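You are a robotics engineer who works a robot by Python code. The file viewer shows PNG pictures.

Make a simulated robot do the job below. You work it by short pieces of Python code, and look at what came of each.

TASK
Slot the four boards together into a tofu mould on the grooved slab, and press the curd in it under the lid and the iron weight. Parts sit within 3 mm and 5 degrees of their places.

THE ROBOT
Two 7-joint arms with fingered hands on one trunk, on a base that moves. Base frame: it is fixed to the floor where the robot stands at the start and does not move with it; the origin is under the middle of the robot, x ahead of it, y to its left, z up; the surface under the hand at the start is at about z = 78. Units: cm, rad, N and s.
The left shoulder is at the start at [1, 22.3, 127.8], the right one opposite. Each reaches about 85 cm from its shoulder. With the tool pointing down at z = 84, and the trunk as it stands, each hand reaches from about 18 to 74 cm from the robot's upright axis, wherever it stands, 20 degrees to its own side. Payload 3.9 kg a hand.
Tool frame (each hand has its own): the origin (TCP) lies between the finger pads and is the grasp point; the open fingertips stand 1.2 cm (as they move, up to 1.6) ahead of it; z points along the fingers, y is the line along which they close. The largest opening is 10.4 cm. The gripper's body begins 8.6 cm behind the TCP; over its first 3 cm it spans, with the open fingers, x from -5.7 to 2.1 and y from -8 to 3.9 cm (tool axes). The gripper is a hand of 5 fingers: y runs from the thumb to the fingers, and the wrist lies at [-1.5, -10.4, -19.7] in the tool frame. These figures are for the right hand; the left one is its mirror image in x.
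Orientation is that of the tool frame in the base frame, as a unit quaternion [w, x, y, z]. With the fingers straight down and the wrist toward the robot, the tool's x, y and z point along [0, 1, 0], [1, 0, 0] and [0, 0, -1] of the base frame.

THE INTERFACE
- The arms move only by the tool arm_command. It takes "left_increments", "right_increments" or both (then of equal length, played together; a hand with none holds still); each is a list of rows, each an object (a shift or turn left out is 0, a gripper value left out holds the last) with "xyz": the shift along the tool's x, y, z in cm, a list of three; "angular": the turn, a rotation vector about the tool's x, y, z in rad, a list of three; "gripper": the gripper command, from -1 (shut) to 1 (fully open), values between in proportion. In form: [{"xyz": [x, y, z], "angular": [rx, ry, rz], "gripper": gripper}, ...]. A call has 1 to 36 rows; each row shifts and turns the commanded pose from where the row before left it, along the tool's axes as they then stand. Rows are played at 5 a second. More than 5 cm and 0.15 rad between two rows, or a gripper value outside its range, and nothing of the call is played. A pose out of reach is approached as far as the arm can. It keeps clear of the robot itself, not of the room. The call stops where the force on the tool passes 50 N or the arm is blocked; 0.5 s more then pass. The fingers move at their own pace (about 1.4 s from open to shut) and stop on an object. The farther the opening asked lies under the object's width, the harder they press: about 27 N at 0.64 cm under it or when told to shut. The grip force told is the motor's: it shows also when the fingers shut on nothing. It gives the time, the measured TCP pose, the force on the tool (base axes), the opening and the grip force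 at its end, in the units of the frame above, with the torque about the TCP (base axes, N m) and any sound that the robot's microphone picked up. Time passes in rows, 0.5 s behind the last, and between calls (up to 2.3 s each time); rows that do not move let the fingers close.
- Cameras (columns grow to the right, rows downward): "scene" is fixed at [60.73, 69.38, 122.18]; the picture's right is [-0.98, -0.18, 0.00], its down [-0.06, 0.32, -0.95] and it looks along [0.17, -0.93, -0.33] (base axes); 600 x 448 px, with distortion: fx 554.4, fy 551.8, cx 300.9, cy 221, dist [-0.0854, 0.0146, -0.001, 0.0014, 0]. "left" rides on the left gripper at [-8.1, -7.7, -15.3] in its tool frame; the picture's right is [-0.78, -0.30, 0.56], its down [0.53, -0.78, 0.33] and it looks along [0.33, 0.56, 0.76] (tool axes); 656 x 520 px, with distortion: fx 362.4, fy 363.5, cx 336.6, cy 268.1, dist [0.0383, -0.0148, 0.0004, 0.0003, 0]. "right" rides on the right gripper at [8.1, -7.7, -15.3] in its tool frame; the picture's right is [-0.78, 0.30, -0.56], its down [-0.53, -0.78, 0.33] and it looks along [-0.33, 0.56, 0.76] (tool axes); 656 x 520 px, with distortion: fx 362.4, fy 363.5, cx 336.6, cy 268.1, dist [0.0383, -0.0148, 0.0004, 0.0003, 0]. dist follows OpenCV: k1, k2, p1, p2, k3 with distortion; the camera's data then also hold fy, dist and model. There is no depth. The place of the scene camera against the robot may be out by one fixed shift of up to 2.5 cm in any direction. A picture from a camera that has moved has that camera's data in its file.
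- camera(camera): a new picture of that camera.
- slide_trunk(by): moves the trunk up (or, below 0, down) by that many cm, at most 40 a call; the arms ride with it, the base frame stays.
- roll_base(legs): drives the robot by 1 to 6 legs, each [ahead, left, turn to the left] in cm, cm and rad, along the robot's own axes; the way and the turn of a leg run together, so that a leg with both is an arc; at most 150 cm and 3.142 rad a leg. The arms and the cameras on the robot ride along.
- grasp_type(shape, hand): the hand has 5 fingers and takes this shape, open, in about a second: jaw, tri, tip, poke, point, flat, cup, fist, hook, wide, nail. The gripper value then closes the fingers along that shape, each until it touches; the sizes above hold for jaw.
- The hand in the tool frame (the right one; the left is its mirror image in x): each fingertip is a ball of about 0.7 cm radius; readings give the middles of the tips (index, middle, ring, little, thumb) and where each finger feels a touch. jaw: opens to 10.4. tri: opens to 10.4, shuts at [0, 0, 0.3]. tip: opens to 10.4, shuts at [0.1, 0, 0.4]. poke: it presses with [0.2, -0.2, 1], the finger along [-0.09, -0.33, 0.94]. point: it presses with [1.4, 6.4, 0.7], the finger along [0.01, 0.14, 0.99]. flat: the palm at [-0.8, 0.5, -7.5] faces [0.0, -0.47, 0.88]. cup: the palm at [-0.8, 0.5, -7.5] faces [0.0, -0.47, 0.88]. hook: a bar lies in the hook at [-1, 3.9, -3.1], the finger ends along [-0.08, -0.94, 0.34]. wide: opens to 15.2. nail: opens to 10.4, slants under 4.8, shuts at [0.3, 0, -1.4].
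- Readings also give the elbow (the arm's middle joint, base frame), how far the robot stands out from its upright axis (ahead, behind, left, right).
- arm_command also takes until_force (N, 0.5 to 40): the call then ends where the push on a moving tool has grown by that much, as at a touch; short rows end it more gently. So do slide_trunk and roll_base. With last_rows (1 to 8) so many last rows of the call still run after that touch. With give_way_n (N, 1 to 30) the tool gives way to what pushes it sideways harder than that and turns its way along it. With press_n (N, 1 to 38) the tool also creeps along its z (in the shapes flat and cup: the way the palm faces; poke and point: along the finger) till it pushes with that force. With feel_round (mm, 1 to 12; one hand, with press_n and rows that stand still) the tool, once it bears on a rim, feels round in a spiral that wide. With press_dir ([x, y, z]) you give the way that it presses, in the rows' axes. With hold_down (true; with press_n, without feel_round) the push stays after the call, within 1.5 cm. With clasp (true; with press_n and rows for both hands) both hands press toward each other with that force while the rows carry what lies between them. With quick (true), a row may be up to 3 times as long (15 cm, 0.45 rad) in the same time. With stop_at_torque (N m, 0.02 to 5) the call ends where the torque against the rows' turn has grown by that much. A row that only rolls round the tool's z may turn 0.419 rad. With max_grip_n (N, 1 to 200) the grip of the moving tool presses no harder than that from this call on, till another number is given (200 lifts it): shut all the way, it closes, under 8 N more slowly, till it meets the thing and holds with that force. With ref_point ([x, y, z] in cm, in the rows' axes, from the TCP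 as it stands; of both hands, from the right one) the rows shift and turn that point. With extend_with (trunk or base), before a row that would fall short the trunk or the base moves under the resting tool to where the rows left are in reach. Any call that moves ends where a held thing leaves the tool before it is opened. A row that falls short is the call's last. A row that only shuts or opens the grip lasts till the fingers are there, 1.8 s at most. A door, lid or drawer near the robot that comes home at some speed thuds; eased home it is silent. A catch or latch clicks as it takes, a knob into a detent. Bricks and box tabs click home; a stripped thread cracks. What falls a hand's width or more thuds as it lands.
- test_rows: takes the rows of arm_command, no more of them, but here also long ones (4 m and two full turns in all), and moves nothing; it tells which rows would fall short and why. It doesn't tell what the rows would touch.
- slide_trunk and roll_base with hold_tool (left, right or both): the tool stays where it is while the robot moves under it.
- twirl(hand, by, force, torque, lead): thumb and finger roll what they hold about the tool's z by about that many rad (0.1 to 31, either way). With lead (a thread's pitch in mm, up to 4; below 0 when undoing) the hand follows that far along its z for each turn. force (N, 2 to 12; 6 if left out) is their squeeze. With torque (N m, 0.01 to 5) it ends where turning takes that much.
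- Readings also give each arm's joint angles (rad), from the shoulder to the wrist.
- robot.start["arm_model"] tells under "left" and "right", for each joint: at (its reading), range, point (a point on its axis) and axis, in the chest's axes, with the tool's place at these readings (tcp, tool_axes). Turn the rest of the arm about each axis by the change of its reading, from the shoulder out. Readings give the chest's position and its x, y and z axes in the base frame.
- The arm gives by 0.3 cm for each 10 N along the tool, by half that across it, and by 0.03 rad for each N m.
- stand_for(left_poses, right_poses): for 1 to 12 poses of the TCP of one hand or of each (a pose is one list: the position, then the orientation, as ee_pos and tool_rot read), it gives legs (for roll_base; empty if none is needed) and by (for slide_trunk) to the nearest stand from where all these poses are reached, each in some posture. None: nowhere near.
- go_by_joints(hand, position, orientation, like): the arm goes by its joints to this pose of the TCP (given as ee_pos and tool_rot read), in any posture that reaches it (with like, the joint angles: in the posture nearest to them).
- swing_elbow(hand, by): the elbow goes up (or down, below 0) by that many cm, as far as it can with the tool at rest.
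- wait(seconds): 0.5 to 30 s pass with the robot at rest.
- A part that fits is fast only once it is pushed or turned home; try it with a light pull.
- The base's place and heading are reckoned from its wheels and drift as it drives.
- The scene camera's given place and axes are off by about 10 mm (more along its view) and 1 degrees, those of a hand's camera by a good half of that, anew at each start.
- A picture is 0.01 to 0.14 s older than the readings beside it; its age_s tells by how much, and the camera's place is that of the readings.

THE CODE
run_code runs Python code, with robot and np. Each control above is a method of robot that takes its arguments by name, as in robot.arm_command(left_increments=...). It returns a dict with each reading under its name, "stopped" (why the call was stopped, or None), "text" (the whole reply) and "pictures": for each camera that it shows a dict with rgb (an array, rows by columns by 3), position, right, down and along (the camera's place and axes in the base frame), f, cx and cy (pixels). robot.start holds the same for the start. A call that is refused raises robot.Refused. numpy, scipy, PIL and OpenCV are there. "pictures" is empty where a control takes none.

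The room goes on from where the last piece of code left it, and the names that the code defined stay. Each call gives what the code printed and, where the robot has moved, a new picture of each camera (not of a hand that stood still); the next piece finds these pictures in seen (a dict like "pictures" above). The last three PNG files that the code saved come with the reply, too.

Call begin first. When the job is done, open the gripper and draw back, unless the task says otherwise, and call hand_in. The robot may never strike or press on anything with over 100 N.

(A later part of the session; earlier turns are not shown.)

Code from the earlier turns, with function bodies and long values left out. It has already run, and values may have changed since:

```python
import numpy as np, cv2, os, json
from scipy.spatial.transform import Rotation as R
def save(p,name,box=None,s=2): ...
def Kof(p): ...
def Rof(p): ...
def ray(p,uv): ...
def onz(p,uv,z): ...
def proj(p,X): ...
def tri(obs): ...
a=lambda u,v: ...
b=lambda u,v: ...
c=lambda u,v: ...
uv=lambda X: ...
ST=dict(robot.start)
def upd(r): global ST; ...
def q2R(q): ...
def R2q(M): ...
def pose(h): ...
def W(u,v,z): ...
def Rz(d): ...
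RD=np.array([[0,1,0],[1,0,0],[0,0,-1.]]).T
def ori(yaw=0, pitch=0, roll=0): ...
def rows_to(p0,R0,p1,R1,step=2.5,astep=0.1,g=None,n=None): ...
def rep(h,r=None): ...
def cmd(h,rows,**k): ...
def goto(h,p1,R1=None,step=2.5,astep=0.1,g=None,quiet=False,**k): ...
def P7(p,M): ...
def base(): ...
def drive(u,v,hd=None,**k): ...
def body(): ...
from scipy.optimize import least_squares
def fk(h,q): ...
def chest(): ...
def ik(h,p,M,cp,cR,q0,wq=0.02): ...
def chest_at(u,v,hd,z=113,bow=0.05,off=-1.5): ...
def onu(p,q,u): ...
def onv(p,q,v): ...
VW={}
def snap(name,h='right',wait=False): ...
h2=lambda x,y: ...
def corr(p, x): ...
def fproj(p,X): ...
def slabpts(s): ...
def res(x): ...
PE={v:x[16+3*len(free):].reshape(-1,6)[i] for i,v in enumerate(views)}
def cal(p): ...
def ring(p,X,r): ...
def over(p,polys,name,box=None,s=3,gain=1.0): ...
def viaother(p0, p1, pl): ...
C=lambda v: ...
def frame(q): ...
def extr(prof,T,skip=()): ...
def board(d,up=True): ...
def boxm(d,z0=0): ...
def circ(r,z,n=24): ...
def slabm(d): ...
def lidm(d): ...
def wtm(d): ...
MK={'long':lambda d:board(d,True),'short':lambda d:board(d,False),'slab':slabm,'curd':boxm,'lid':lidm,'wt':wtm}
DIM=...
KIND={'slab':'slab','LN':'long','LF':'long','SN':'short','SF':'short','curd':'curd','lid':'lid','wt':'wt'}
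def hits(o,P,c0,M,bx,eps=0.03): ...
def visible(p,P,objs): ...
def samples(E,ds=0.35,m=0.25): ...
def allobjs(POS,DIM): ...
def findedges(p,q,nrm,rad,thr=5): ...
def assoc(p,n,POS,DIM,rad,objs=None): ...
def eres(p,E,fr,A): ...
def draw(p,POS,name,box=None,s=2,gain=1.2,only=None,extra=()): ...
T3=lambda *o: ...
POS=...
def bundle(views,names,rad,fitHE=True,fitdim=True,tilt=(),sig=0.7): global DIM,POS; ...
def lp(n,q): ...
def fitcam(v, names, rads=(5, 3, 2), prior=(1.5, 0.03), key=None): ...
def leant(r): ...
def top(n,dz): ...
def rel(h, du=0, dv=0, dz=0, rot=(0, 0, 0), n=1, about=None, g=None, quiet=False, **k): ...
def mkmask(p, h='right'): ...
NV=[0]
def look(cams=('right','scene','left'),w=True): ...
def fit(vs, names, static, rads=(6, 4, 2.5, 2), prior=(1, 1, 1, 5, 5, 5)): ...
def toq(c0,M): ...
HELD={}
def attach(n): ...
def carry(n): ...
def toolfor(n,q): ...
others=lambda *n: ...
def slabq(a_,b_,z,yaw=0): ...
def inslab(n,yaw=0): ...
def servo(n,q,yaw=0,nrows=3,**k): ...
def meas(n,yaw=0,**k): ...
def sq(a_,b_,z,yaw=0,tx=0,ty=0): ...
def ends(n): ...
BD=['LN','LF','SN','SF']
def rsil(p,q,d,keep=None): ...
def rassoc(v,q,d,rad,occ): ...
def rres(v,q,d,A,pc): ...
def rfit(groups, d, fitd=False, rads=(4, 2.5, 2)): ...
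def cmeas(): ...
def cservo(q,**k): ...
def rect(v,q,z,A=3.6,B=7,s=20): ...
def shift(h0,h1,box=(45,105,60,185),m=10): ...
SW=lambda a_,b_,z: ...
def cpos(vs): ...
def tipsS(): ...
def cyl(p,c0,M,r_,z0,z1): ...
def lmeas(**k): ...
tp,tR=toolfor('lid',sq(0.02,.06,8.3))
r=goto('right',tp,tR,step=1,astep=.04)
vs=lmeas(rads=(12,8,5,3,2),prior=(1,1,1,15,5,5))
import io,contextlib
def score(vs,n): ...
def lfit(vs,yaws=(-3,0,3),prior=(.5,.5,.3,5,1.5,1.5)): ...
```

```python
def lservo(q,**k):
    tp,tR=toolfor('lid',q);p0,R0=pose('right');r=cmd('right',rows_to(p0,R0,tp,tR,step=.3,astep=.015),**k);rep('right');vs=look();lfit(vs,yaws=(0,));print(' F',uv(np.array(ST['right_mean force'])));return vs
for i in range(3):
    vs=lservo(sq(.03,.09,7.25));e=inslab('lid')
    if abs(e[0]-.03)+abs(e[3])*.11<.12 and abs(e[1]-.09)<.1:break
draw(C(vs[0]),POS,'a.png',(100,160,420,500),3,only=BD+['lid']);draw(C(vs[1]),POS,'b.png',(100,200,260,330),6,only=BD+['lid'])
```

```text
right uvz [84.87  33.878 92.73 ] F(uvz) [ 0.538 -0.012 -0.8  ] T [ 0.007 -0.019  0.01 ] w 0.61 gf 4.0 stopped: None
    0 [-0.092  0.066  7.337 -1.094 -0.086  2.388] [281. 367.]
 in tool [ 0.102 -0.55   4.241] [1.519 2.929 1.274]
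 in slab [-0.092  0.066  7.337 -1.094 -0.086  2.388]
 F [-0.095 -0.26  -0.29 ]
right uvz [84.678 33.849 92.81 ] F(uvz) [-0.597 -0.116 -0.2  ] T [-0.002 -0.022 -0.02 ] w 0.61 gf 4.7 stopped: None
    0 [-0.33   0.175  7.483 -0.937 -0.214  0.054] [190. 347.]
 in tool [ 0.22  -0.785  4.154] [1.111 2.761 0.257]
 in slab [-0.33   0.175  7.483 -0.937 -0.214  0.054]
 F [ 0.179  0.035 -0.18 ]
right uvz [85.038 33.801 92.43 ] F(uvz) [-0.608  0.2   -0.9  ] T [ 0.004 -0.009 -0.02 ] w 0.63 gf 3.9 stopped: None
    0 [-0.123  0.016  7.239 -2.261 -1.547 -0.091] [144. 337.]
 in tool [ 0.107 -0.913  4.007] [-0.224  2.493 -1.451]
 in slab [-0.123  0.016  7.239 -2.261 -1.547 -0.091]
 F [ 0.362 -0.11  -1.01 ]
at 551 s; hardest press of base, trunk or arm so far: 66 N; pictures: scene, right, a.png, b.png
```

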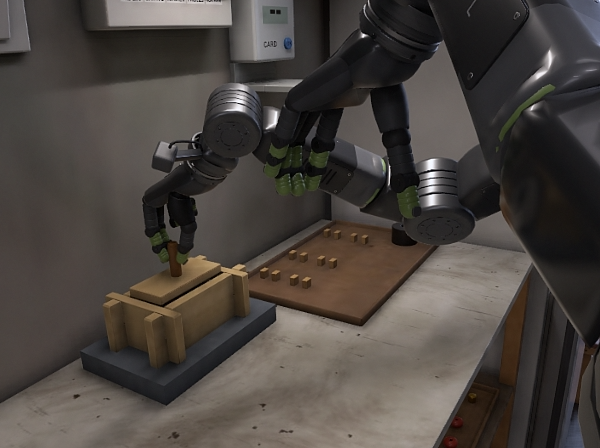

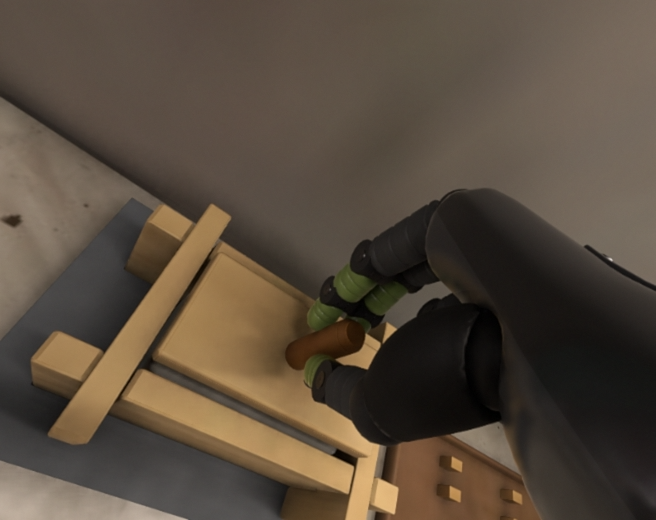

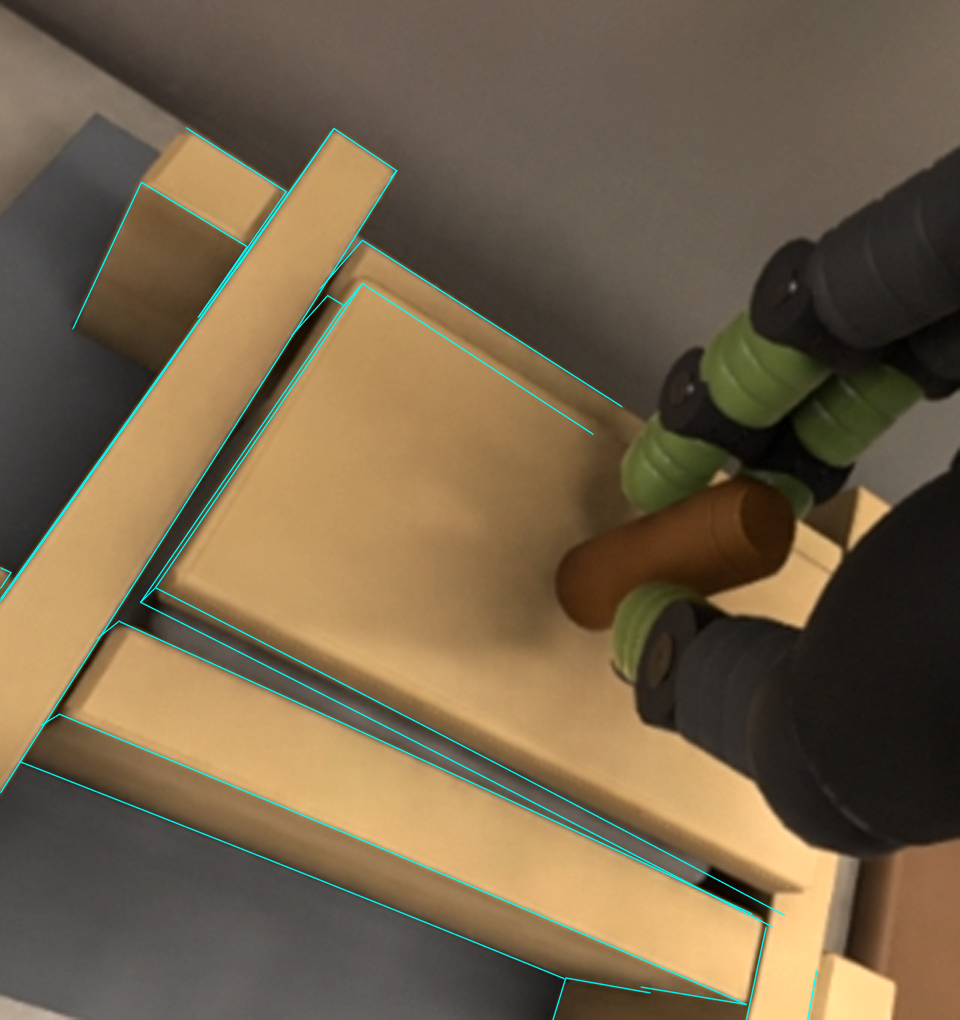

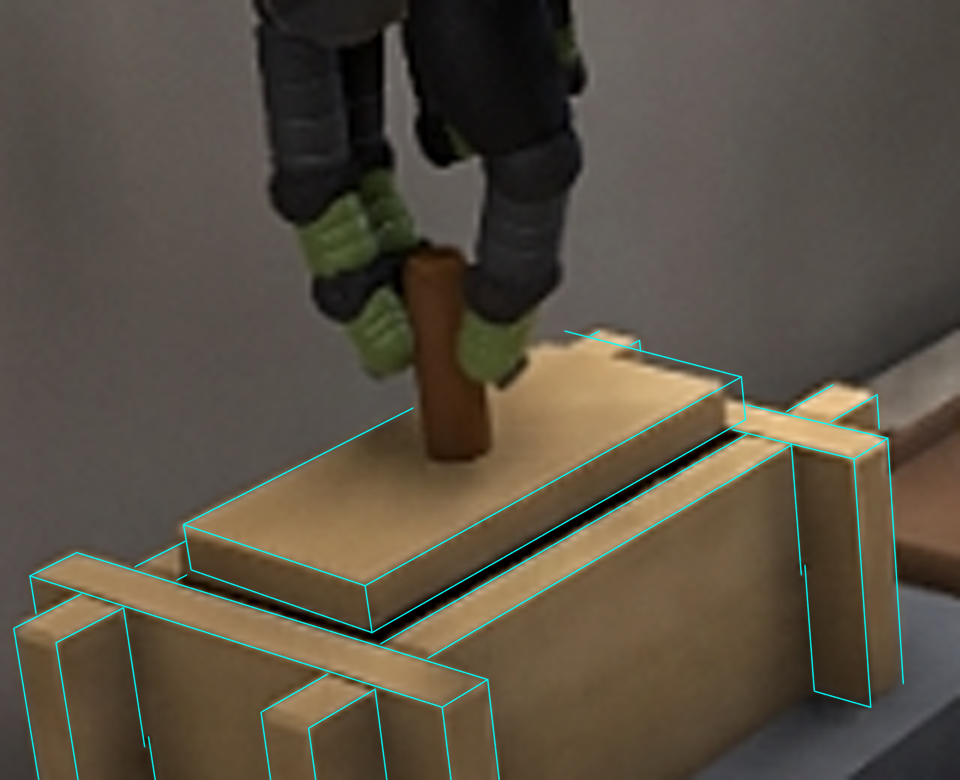

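```python
PEG=(.75,1.16,5.9)
def pegE(p,q):
    c0,M=frame(q);ax=M[:,2];n=np.cross(ax,c0-p['position']);n/=np.linalg.norm(n)
    return np.array([[c0+s*PEG[0]*n+ax*(PEG[1]+.1),c0+s*PEG[0]*n+ax*(PEG[2]-.3)] for s in(-1,1)])
def pegassoc(p,q,rad):
    E=pegE(p,q);I,T=samples(E,.25,.1);P=E[I,0]*(1-T)+E[I,1]*T;dP=E[I,1]-E[I,0];p2=dict(p);p2.pop('mask',None)
    ok=visible(p2,P,allobjs({k:POS[k] for k in BD},DIM));I,T,P,dP=I[ok],T[ok],P[ok],dP[ok]
    u_=fproj(p,P);t=fproj(p,P+dP*1e-3)-u_;t/=np.linalg.norm(t,axis=1)[:,None];nrm=np.c_[-t[:,1],t[:,0]];m,ok=findedges(p,u_,nrm,rad,thr=12)
    side=np.sign(((u_-fproj(p,P-(E[I,0]-E[:,0].mean(0))))*nrm).sum(1))[:,None];qi=np.round(m-side*nrm*2).astype(int);col=p['rgb'][np.clip(qi[:,1],0,p['rgb'].shape[0]-1),np.clip(qi[:,0],0,p['rgb'].shape[1]-1)].astype(float)
    ok&=(col[:,0]>1.45*col[:,1])
    return I[ok],T[ok],m[ok],nrm[ok]
def lfit2(vs,q,rads=(3,2,1.5),prior=(.5,.5,.3,4,2,2),pts=()):
    POS['lid']=q.copy()
    for v in vs:PE.pop(v,None)
    with contextlib.redirect_stdout(io.StringIO()): fit(vs,['slab'],BD,rads=(4,2),prior=(.001,)*6)
    pc={v:C(v) for v in vs};E=lidm(DIM['lid'])[0]
    if pts:
        s=least_squares(lambda x:np.concatenate([(fproj(pc[v],frame(x)[0]+frame(x)[1]@np.array(X))[0]-u_) for v,X,u_ in pts]),q);q=s.x;POS['lid']=q.copy();print('pts',inslab('lid'),np.abs(s.fun).max())
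    q0_=q.copy()
    for rad in rads:
        objs=allobjs(POS,DIM);AS={v:assoc(pc[v],'lid',POS,DIM,rad,objs) for v in vs};AP={v:pegassoc(pc[v],POS['lid'],rad+2) for v in vs}
        def f(x):
            out=[(x-q0_)/prior]
            for v in vs:
                if AS[v]:r_=eres(pc[v],E,frame(x),AS[v])/(.3*rad);out.append(np.sign(r_)*np.sqrt(np.log1p(r_*r_))*.7)
                I,T,m,nrm=AP[v]
                if len(I):Ep=pegE(pc[v],x);r_=((fproj(pc[v],Ep[I,0]*(1-T)+Ep[I,1]*T)-m)*nrm).sum(1)/(.4*rad);out.append(np.sign(r_)*np.sqrt(np.log1p(r_*r_)))
            return np.concatenate(out)
        POS['lid']=least_squares(f,POS['lid'],x_scale='jac',max_nfev=15).x
    print('lid in slab',inslab('lid'),np.round(score(vs,'lid')),[len(AP[v][0]) for v in vs])
def lshow(vs):
    for v,nm,bx,s in zip(vs,'ab',[(100,160,420,500),(100,200,260,330)],[3,6]):draw(C(v),POS,nm+'.png',bx,s,only=['lid'],extra=cyl(C(v),*frame(POS['lid']),*PEG))
ra=lambda x,y:np.array([100+(x+.5)/3-.5,160+(y+.5)/3-.5]);sb=lambda x,y:np.array([100+(x+.5)/6-.5,200+(y+.5)/6-.5])
A2,B2,H2=2.94,6.24,1.16
pts=[(vs[0],(-A2,B2,H2),ra(176,582)),(vs[0],(A2,B2,H2),ra(357,277)),(vs[0],(-A2,B2,0),ra(163,597)),(vs[0],(-A2,-B2,0),ra(805,891)),(vs[0],(0,0,H2),ra(592,588)),(vs[0],(0,0,5.9),ra(765,527)),
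(vs[1],(-A2,B2,H2),sb(366,586)),(vs[1],(A2,B2,H2),sb(184,524)),(vs[1],(-A2,-B2,H2),sb(722,385)),(vs[1],(-A2,B2,0),sb(371,629)),(vs[1],(0,0,H2),sb(457,450)),(vs[1],(0,0,5.9),sb(435,257))]
lfit2(vs,POS['lid'],pts=pts);attach('lid');lshow(vs)
```

```text
pts [ 0.278 -0.077  7.29   0.284 -2.134  0.334] 4.018045090991961
lid in slab [ 0.269  0.035  6.992 -0.312 -0.169  0.871] [271. 366.] [11, 25, 6]
 in tool [ 0.137 -0.532  4.27 ] [1.195 3.411 0.478]
at 551 s; hardest press of base, trunk or arm so far: 66 N; pictures: a.png, b.png
```

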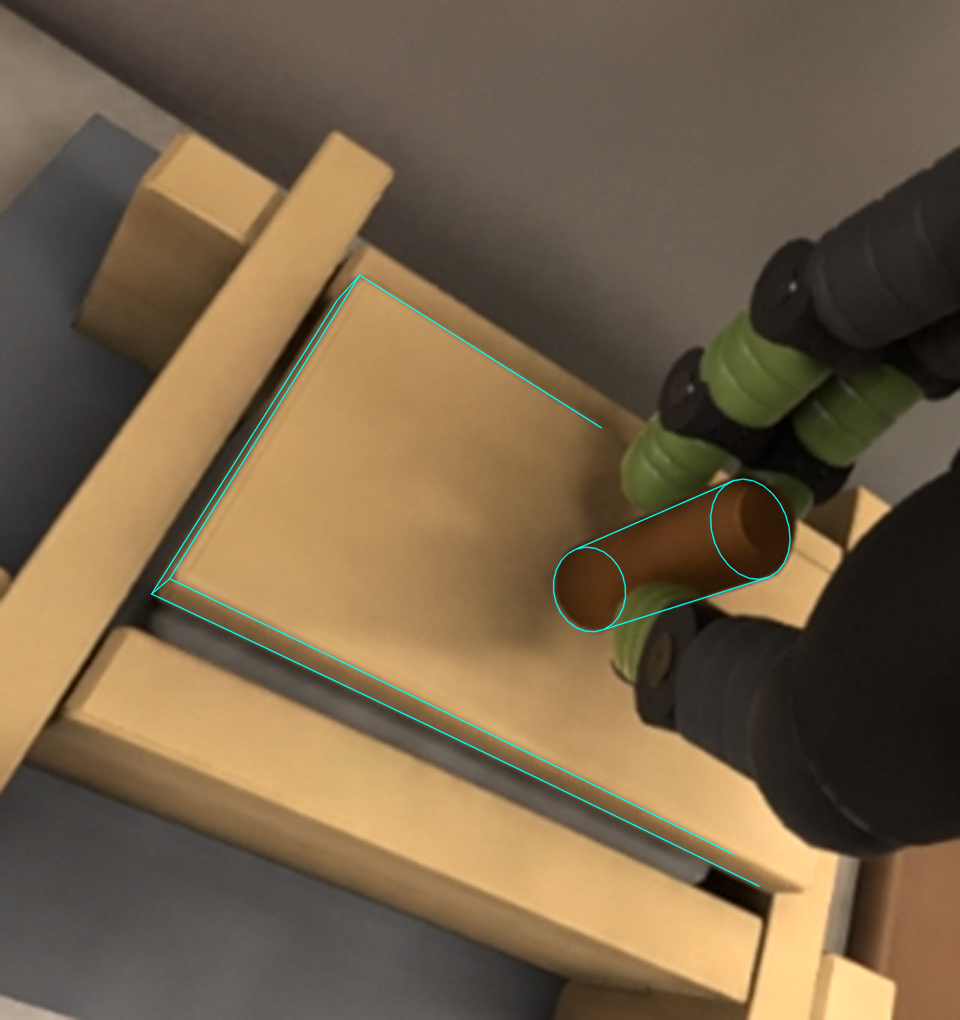

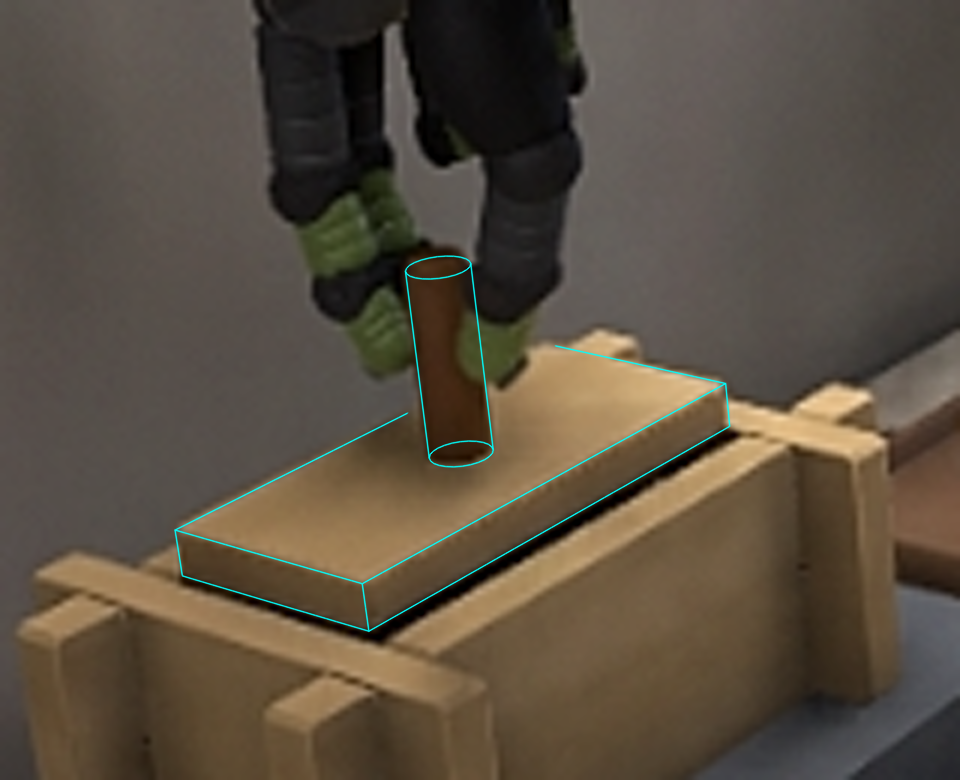

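```python
def lm():
    carry('lid');q=POS['lid'].copy();vs=look();lfit2(vs,q);attach('lid');print(' F',uv(np.array(ST['right_mean force'])));return vs
r=rel('right',du=-.24,dz=.05,n=3);vs=lm();e=inslab('lid')
if abs(e[0]-.03)+abs(e[3])*.11<.17 and abs(e[1]-.09)<.15:
    r=rel('right',dz=-.9,n=6,until_force=2);vs=lm()
lshow(vs)
```

```text
right uvz [84.65  33.753 92.46 ] F(uvz) [ 0.128 -0.913 -0.9  ] T [ 0.013 -0.006 -0.01 ] w 0.63 gf 4.4 stopped: None
['right_touch: [[0.6, 0.48, 0.46], [-0.5, 0.4, 0.52], -, -, [0.08, -0.97, 0.36]]']
lid in slab [-0.28   0.006  6.906 -0.474 -1.507  3.771] [142. 308.] [7, 20, 9]
 in tool [ 0.135 -0.682  4.39 ] [-0.153  6.309  0.38 ]
 F [-0.119  0.062 -0.55 ]
at 552 s; hardest press of base, trunk or arm so far: 66 N; pictures: scene, a.png, b.png
```

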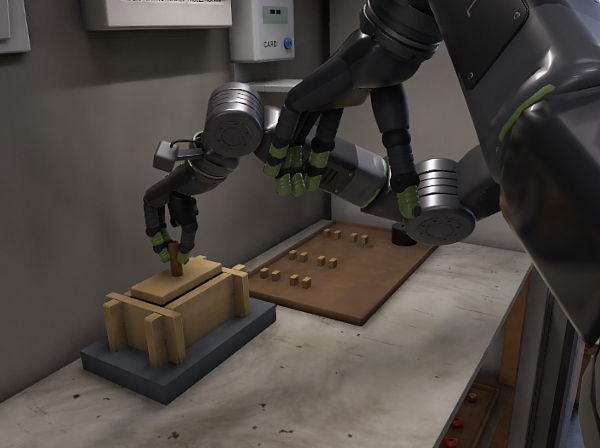

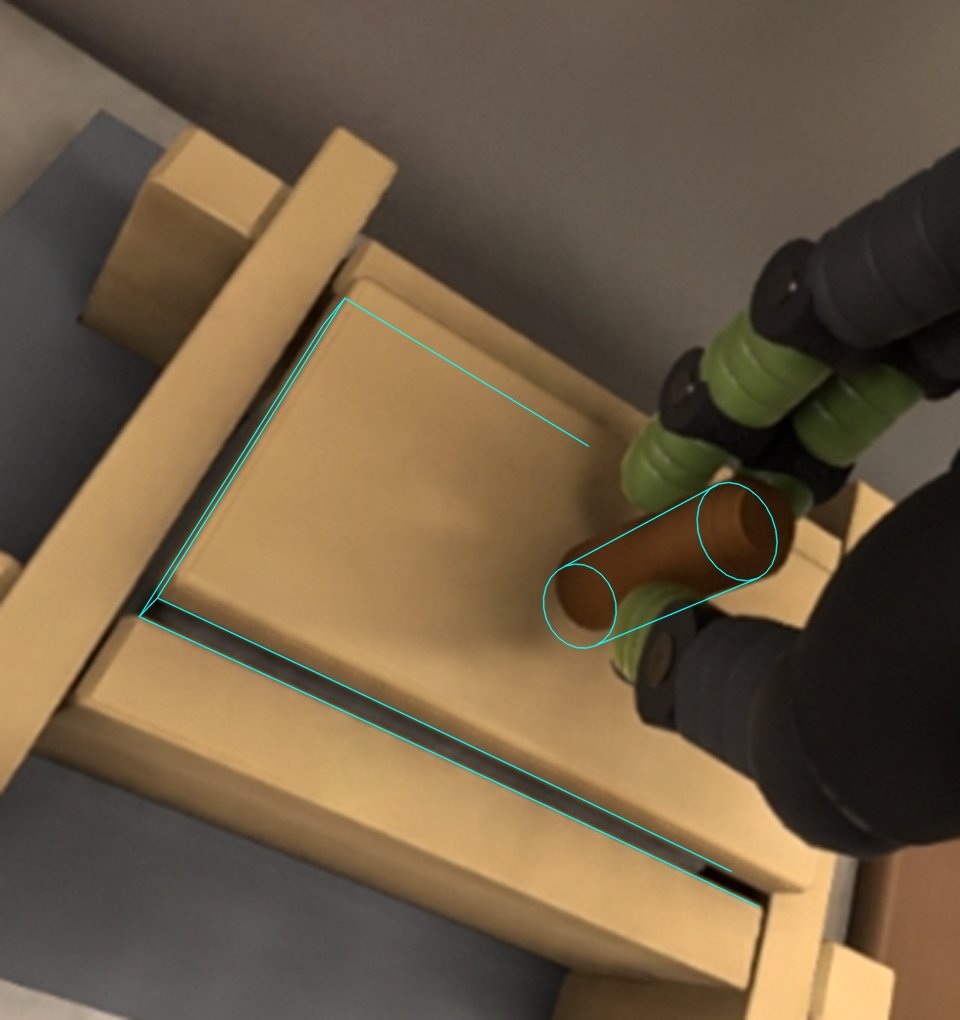

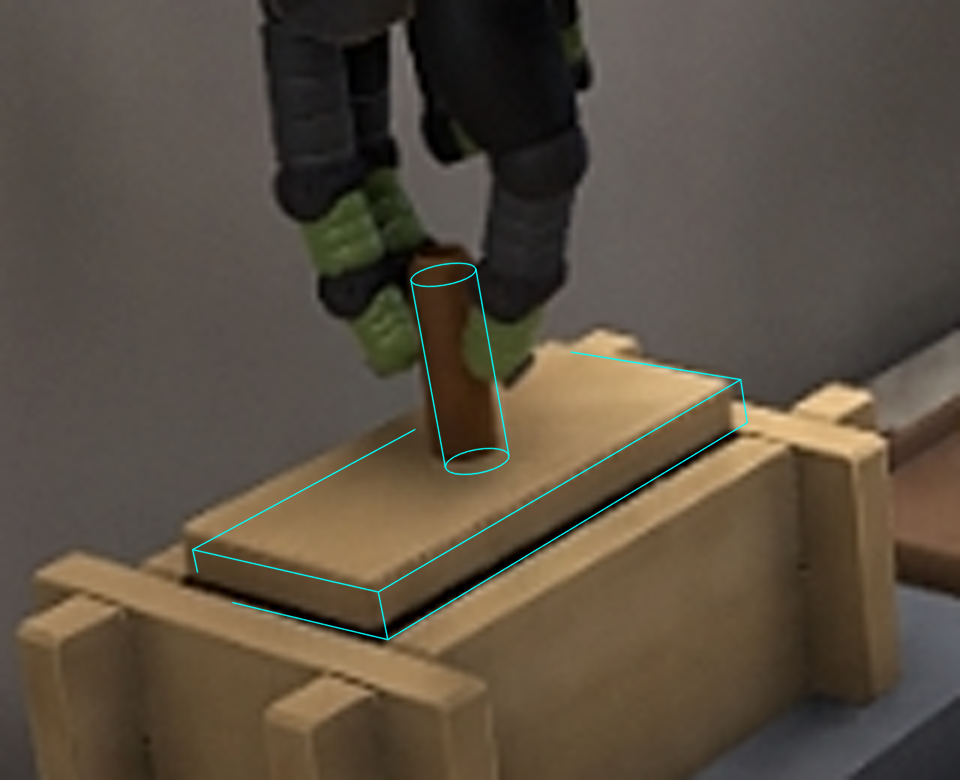

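```python
def regcams(vs):
    for v in vs:PE.pop(v,None)
    with contextlib.redirect_stdout(io.StringIO()): fit(vs,['slab'],BD,rads=(4,2),prior=(.001,)*6)
CAMH={}
def camattach(n,v):
    p=C(v);c0,M=frame(POS[n]);CAMH[n]=(Rof(p).T@(c0-p['position']),Rof(p).T@M)
def camcarry(n,v):
    p=C(v);POS[n]=toq(p['position']+Rof(p)@CAMH[n][0],Rof(p)@CAMH[n][1])
k=NV[0];vprev=['right_%d'%(k-1),'scene_%d'%(k-1),'left_%d'%(k-1)]
POS['lid']=sq(.269,.035,6.992,-.312,-.169,.871);camattach('lid',vprev[0])
regcams(vs);camcarry('lid',vs[0]);print(inslab('lid'));lfit2(vs,POS['lid'].copy(),rads=(2,1.5),prior=(.2,.2,.15,2,1,1));attach('lid');camattach('lid',vs[0]);lshow(vs)
def lm():
    vs=look();regcams(vs);camcarry('lid',vs[0]);print('carried',inslab('lid'));lfit2(vs,POS['lid'].copy(),rads=(2,1.5),prior=(.2,.2,.15,2,1,1));attach('lid');camattach('lid',vs[0]);print(' F',uv(np.array(ST['right_mean force'])));return vs
```

```text
[ 0.057  0.056  7.102 -0.294 -0.19   0.817]
lid in slab [ 0.055  0.055  7.095 -0.36  -0.163  0.891] [240. 360.] [11, 26, 6]
 in tool [ 0.184 -0.339  4.215] [1.2   3.431 0.43 ]
at 552 s; hardest press of base, trunk or arm so far: 66 N; pictures: a.png, b.png
```

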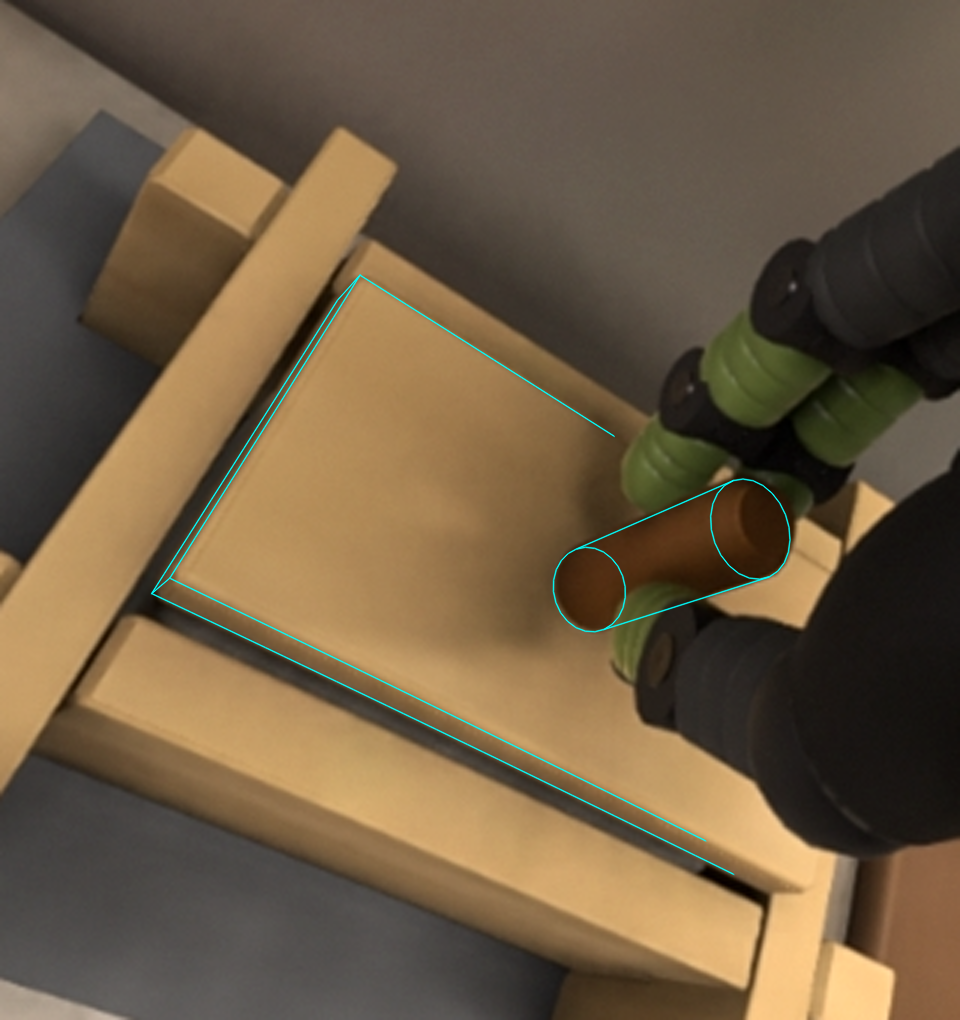

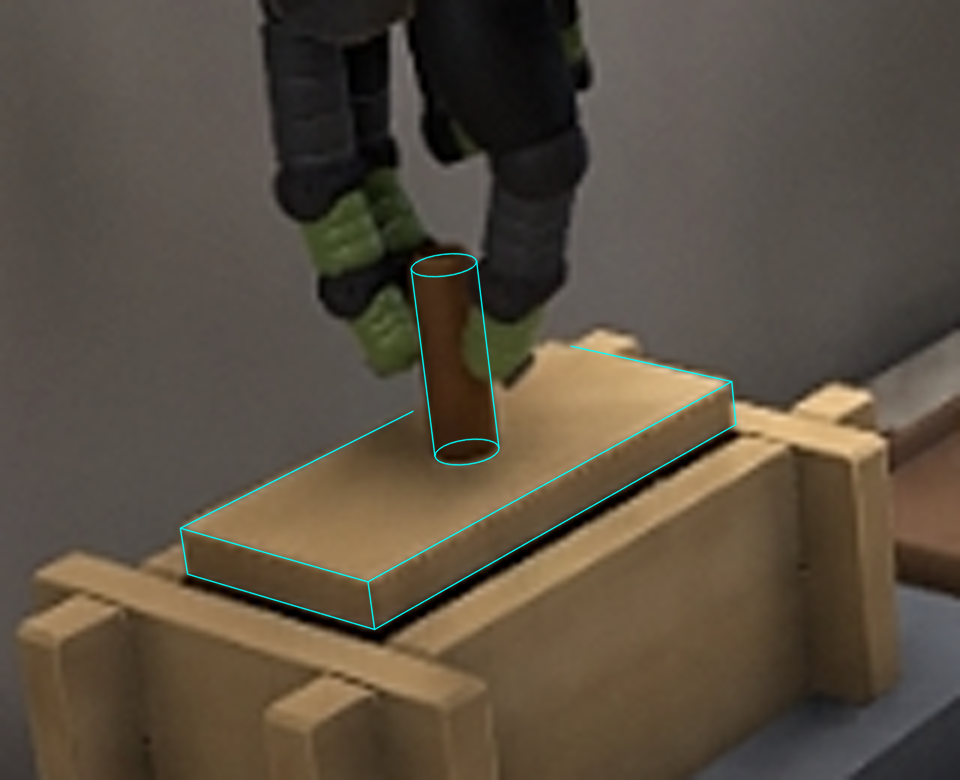

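```python
r=rel('right',dz=-1.2,n=8,until_force=2);vs=lm();e=inslab('lid')
if not r['stopped']:
    r=rel('right',du=float(np.clip(.02-e[0],-.1,.1)),dv=float(np.clip(.03-e[1],-.1,.1)),n=2)
    r=rel('right',dz=-1.1,n=11,until_force=2);vs=lm()
lshow(vs)
```

```text
right uvz [84.779 33.779 91.41 ] F(uvz) [-0.503  0.773 -0.1  ] T [-0.022  0.002  0.   ] w 0.63 gf 4.4 stopped: None
['right_touch: [[0.57, 0.49, 0.38], [-0.43, 0.45, 0.51], -, -, [0.18, -0.89, 0.33]]']
carried [ 0.052  0.057  5.872 -0.347 -0.179  0.864]
lid in slab [ 0.029  0.062  5.838 -0.226  0.33   2.056] [185. 266.] [11, 23, 7]
 in tool [ 0.179 -0.506  4.394] [1.69  4.597 0.567]
 F [ 0.092 -0.019 -0.19 ]
right uvz [84.795 33.593 91.26 ] F(uvz) [-0.13  -0.796 -0.6  ] T [-0.02   0.025  0.02 ] w 0.63 gf 4.6 stopped: None
['right_touch: [[0.58, 0.47, 0.41], [-0.46, 0.44, 0.47], -, -, [0.12, -0.92, 0.28]]']
right uvz [84.836 33.769 90.87 ] F(uvz) [ 0.093 -0.819 -0.1  ] T [-0.007  0.019 -0.03 ] w 0.65 gf 4.2 stopped: stopped in row 7 (right hand): the force on the tool changed by as much as was asked; the commanded pose now lies on the row's line, as far along as the tool got
['right_touch: [[0.58, 0.38, 0.41], [-0.5, 0.4, 0.41], -, -, [0.13, -0.95, 0.28]]']
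carried [ 0.271  0.031  5.566 -0.191  0.206  2.085]
lid in slab [ 0.427 -0.011  5.453 -0.073  0.142 -0.233] [113. 185.] [9, 23, 5]
 in tool [ 0.126 -0.139  4.267] [1.516 2.306 0.697]
 F [ 0.284 -0.246 -0.06 ]
at 558 s; hardest press of base, trunk or arm so far: 66 N; pictures: scene, right, a.png, b.png
```

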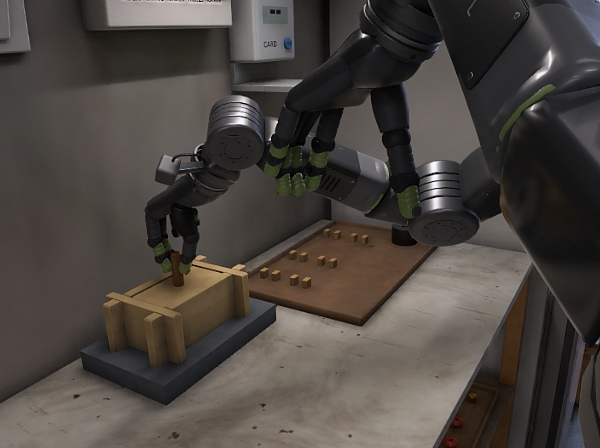

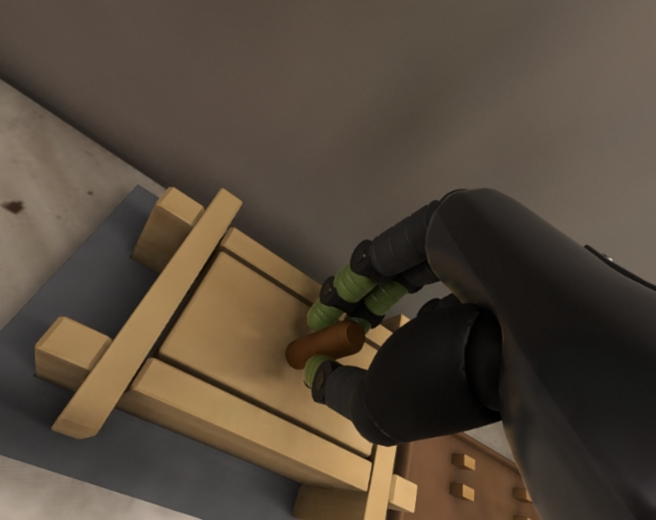

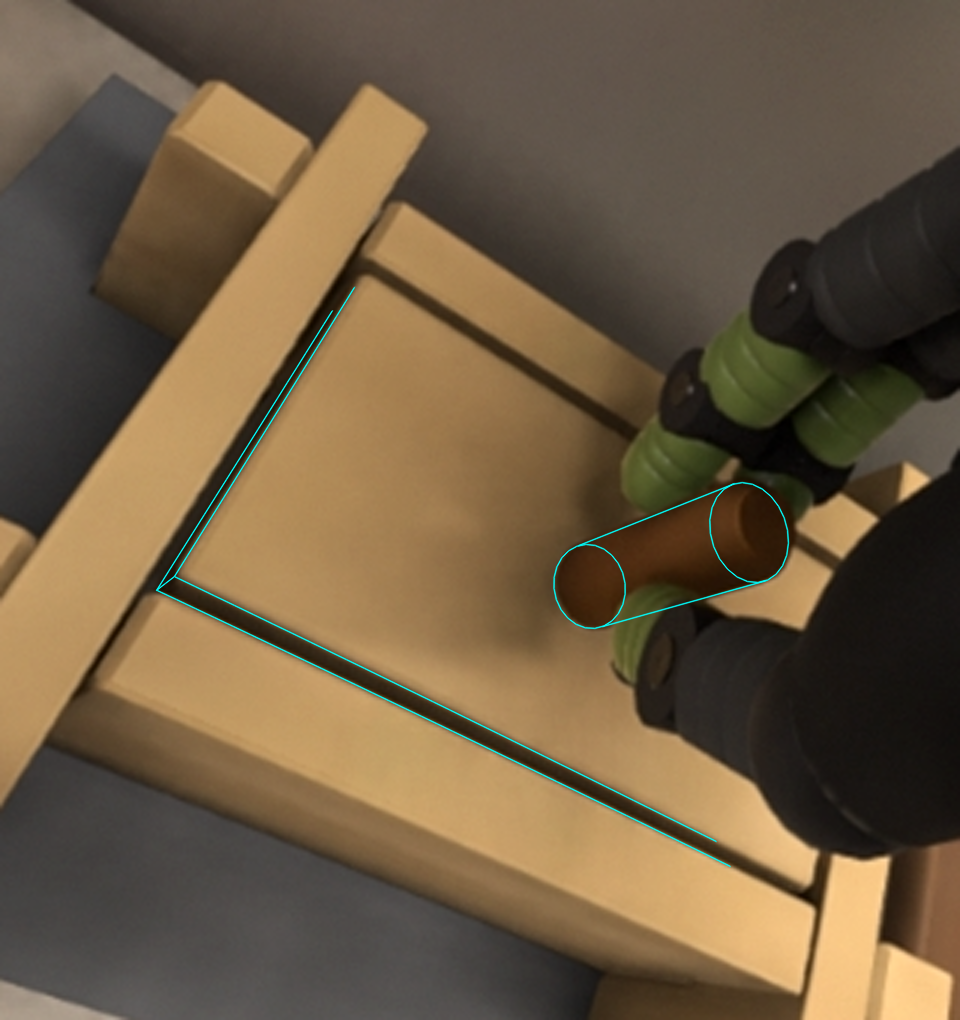

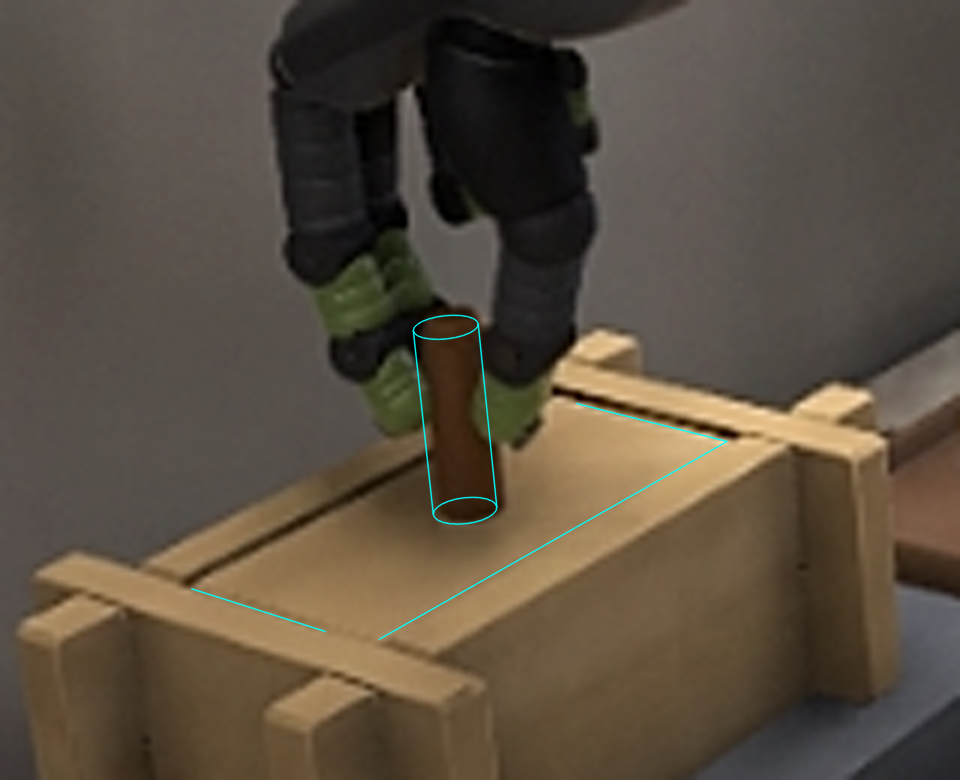

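```python
def pegfit(vs,z0=6.65,z1=7.9,show=True):
    q=sq(.1,.03,5.35);out={}
    def E_(p,x):
        c0=SW(x[0],x[1],0);n=np.cross([0,0,1.],c0-p['position']);n/=np.linalg.norm(n)
        return [np.array([c0+s*x[2]*n+[0,0,z] for z in np.linspace(z0,z1,8)]) for s in(-1,1)]
    x=np.array([.1,.03,.75]);pc={v:C(v) for v in vs}
    for rad in(4,2.5,2):
        A=[]
        for v in vs:
            for k,P in enumerate(E_(pc[v],x)):
                u_=fproj(pc[v],P);t=u_[-1]-u_[0];t/=np.linalg.norm(t);nrm=np.tile([-t[1],t[0]],(len(P),1));m,ok=findedges(pc[v],u_,nrm,rad,thr=12);A.append((v,k,m,nrm,ok))
        f=lambda x:np.concatenate([((fproj(pc[v],E_(pc[v],x)[k])-m)*nrm).sum(1)[ok] for v,k,m,nrm,ok in A]+[[(x[2]-.75)*10]])
        x=least_squares(f,x,loss='cauchy',f_scale=.4).x
    print('peg u,v,r',x,[(VW[v]['cam'],np.round(np.median(((fproj(pc[v],E_(pc[v],x)[k])-m)*nrm).sum(1)[ok]),2) if ok.any() else None) for v,k,m,nrm,ok in A])
    if show:
        for v,nm in zip(vs,'abc'):
            c_=fproj(pc[v],SW(0,0,8))[0].astype(int);w=55 if VW[v]['cam']=='right' else 28
            over(pc[v],cyl(pc[v],SW(x[0],x[1],5.35),np.eye(3),x[2],1.16,5.9),nm+'.png',(max(0,c_[0]-w),max(0,c_[1]-w),c_[0]+w,c_[1]+w),340//w,1.3)
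    return x
print([PE[v] for v in vs]);x=pegfit(vs)
```

```text
[array([-0.01 , -0.05 ,  0.05 , -0.001,  0.001, -0.004]), array([-0.007, -0.009, -0.003, -0.   , -0.   ,  0.   ]), array([-0.088, -0.071, -0.053,  0.001,  0.003,  0.001])]
peg u,v,r [0.147 0.008 0.781] [('right', None), ('right', None), ('scene', np.float64(-0.0)), ('scene', np.float64(-0.04)), ('left', np.float64(-0.09)), ('left', np.float64(0.04))]
at 558 s; hardest press of base, trunk or arm so far: 66 N; pictures: a.png, b.png, c.png
```

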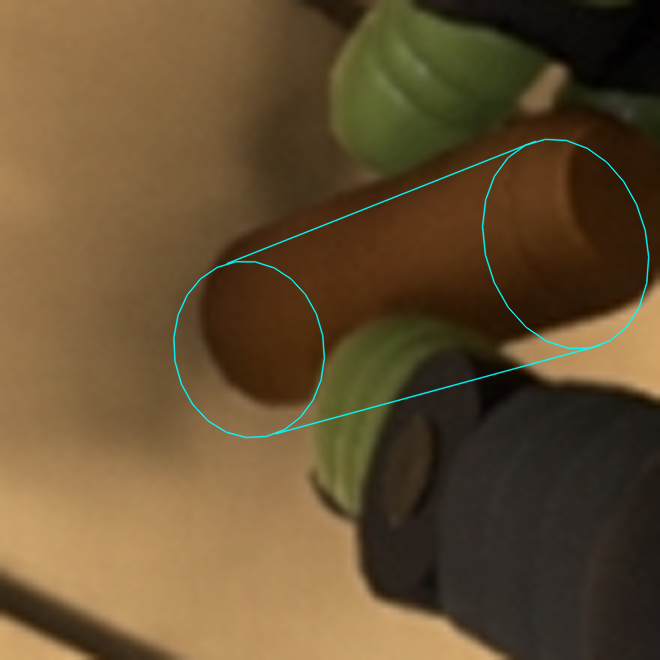

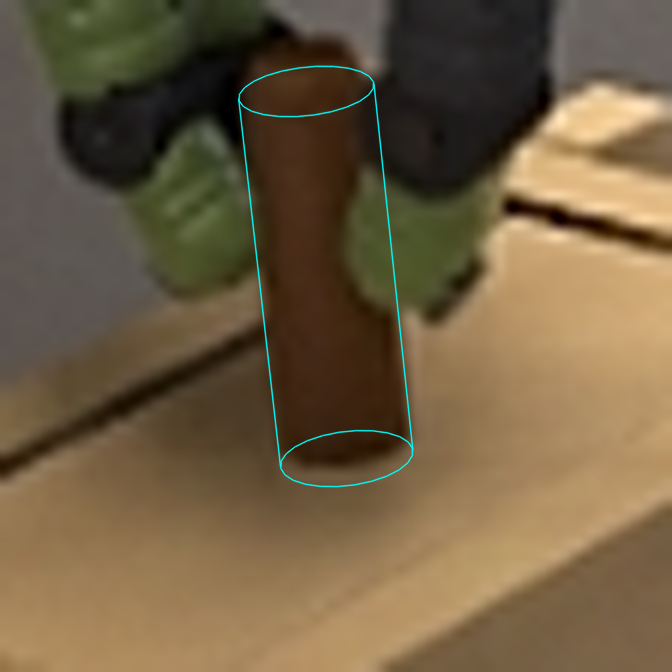

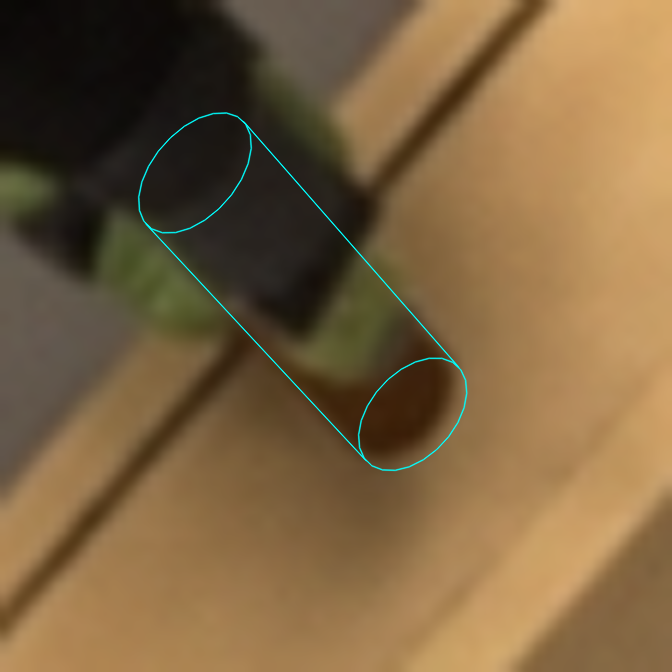

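```python
r=rel('right',dz=.15,n=2);r=rel('right',du=-.18,dv=.02,n=2)
r=rel('right',dz=-.5,n=8,until_force=2)
vs=look();regcams(vs);x=pegfit(vs,show=False);print(uv(np.array(ST['right_mean force'])))
r=cmd('right',[{'gripper':-.6},{'gripper':-.6},{'gripper':-.3},{'gripper':-.1},{'gripper':-.1}]);rep('right');print(leant(r))
r=rel('right',du=-.3,dz=4.5,n=6)
r=goto('right',W(83,25.8,96),ori(0),step=1.5);va=look(('right',))
r=goto('right',W(85,25,97),ori(-30,-5),step=1.5,astep=.08);vb=look()
vs=va+vb;POS['lid']=sq(0.05,0.03,5.35);regcams(vs);x=pegfit(vb[1:],6.9,10.8,show=False);x=pegfit([va[0]]+vb[1:],6.9,10.8)
```

```text
right uvz [84.887 33.692 91.04 ] F(uvz) [-0.105  0.281 -1.1  ] T [-0.019 -0.007 -0.02 ] w 0.65 gf 3.9 stopped: None
['right_touch: [[0.69, 0.46, 0.34], [-0.39, 0.36, 0.4], -, -, [0.06, -0.86, 0.25]]']
right uvz [84.538 33.711 91.06 ] F(uvz) [-1.147  0.212  0.1  ] T [-0.008 -0.035 -0.01 ] w 0.65 gf 4.6 stopped: None
['right_touch: [[0.61, 0.54, 0.4], [-0.39, 0.4, 0.38], -, -, [0.13, -0.91, 0.3]]']
right uvz [84.69  33.703 90.96 ] F(uvz) [-0.305 -0.327  1.1  ] T [-0.006 -0.013 -0.01 ] w 0.65 gf 4.7 stopped: stopped in row 6 (right hand): the force on the tool changed by as much as was asked; the commanded pose now lies on the row's line, as far along as the tool got
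['right_touch: [[0.54, 0.5, 0.5], [-0.44, 0.38, 0.44], -, -, [0.05, -0.97, 0.25]]']
peg u,v,r [-0.041 -0.022  0.782] [('right', np.float64(-0.35)), ('right', np.float64(-0.01)), ('scene', np.float64(0.09)), ('scene', np.float64(0.03)), ('left', np.float64(-0.13)), ('left', np.float64(0.05))]
[ 0.144 -0.384  0.09 ]
right uvz [84.702 33.729 90.93 ] F(uvz) [-0.456  0.363 -1.   ] T [ 0.015  0.016 -0.01 ] w 4.49 gf 0.0 stopped: None
[]
right uvz [84.307 33.614 95.47 ] F(uvz) [-0.082 -0.351  0.   ] T [ 0.007 -0.019  0.01 ] w 4.5 gf 0.0 stopped: None
right uvz [82.968 25.832 95.92 ] F(uvz) [ 0.432 -0.586  0.2  ] T [0.036 0.046 0.   ] w 4.5 gf 0.0 stopped: None
  err [-0.032  0.032 -0.08 ] ang [ 0.036 -0.254  0.456]
right uvz [85.057 25.012 96.91 ] F(uvz) [-0.385  1.03  -0.2  ] T [-0.022  0.002 -0.02 ] w 4.5 gf 0.1 stopped: None
  err [ 0.057  0.012 -0.09 ] ang [-0.024  0.037 -0.306]
peg u,v,r [-0.032 -0.014  0.776] [('scene', np.float64(0.05)), ('scene', np.float64(-0.04)), ('left', np.float64(-0.04)), ('left', np.float64(0.01))]
peg u,v,r [-0.038 -0.018  0.792] [('right', np.float64(-0.08)), ('right', np.float64(0.08)), ('scene', np.float64(0.29)), ('scene', np.float64(-0.1)), ('left', np.float64(0.1)), ('left', np.float64(-0.04))]
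at 570 s; hardest press of base, trunk or arm so far: 66 N; pictures: scene, right, a.png, b.png, c.png
```

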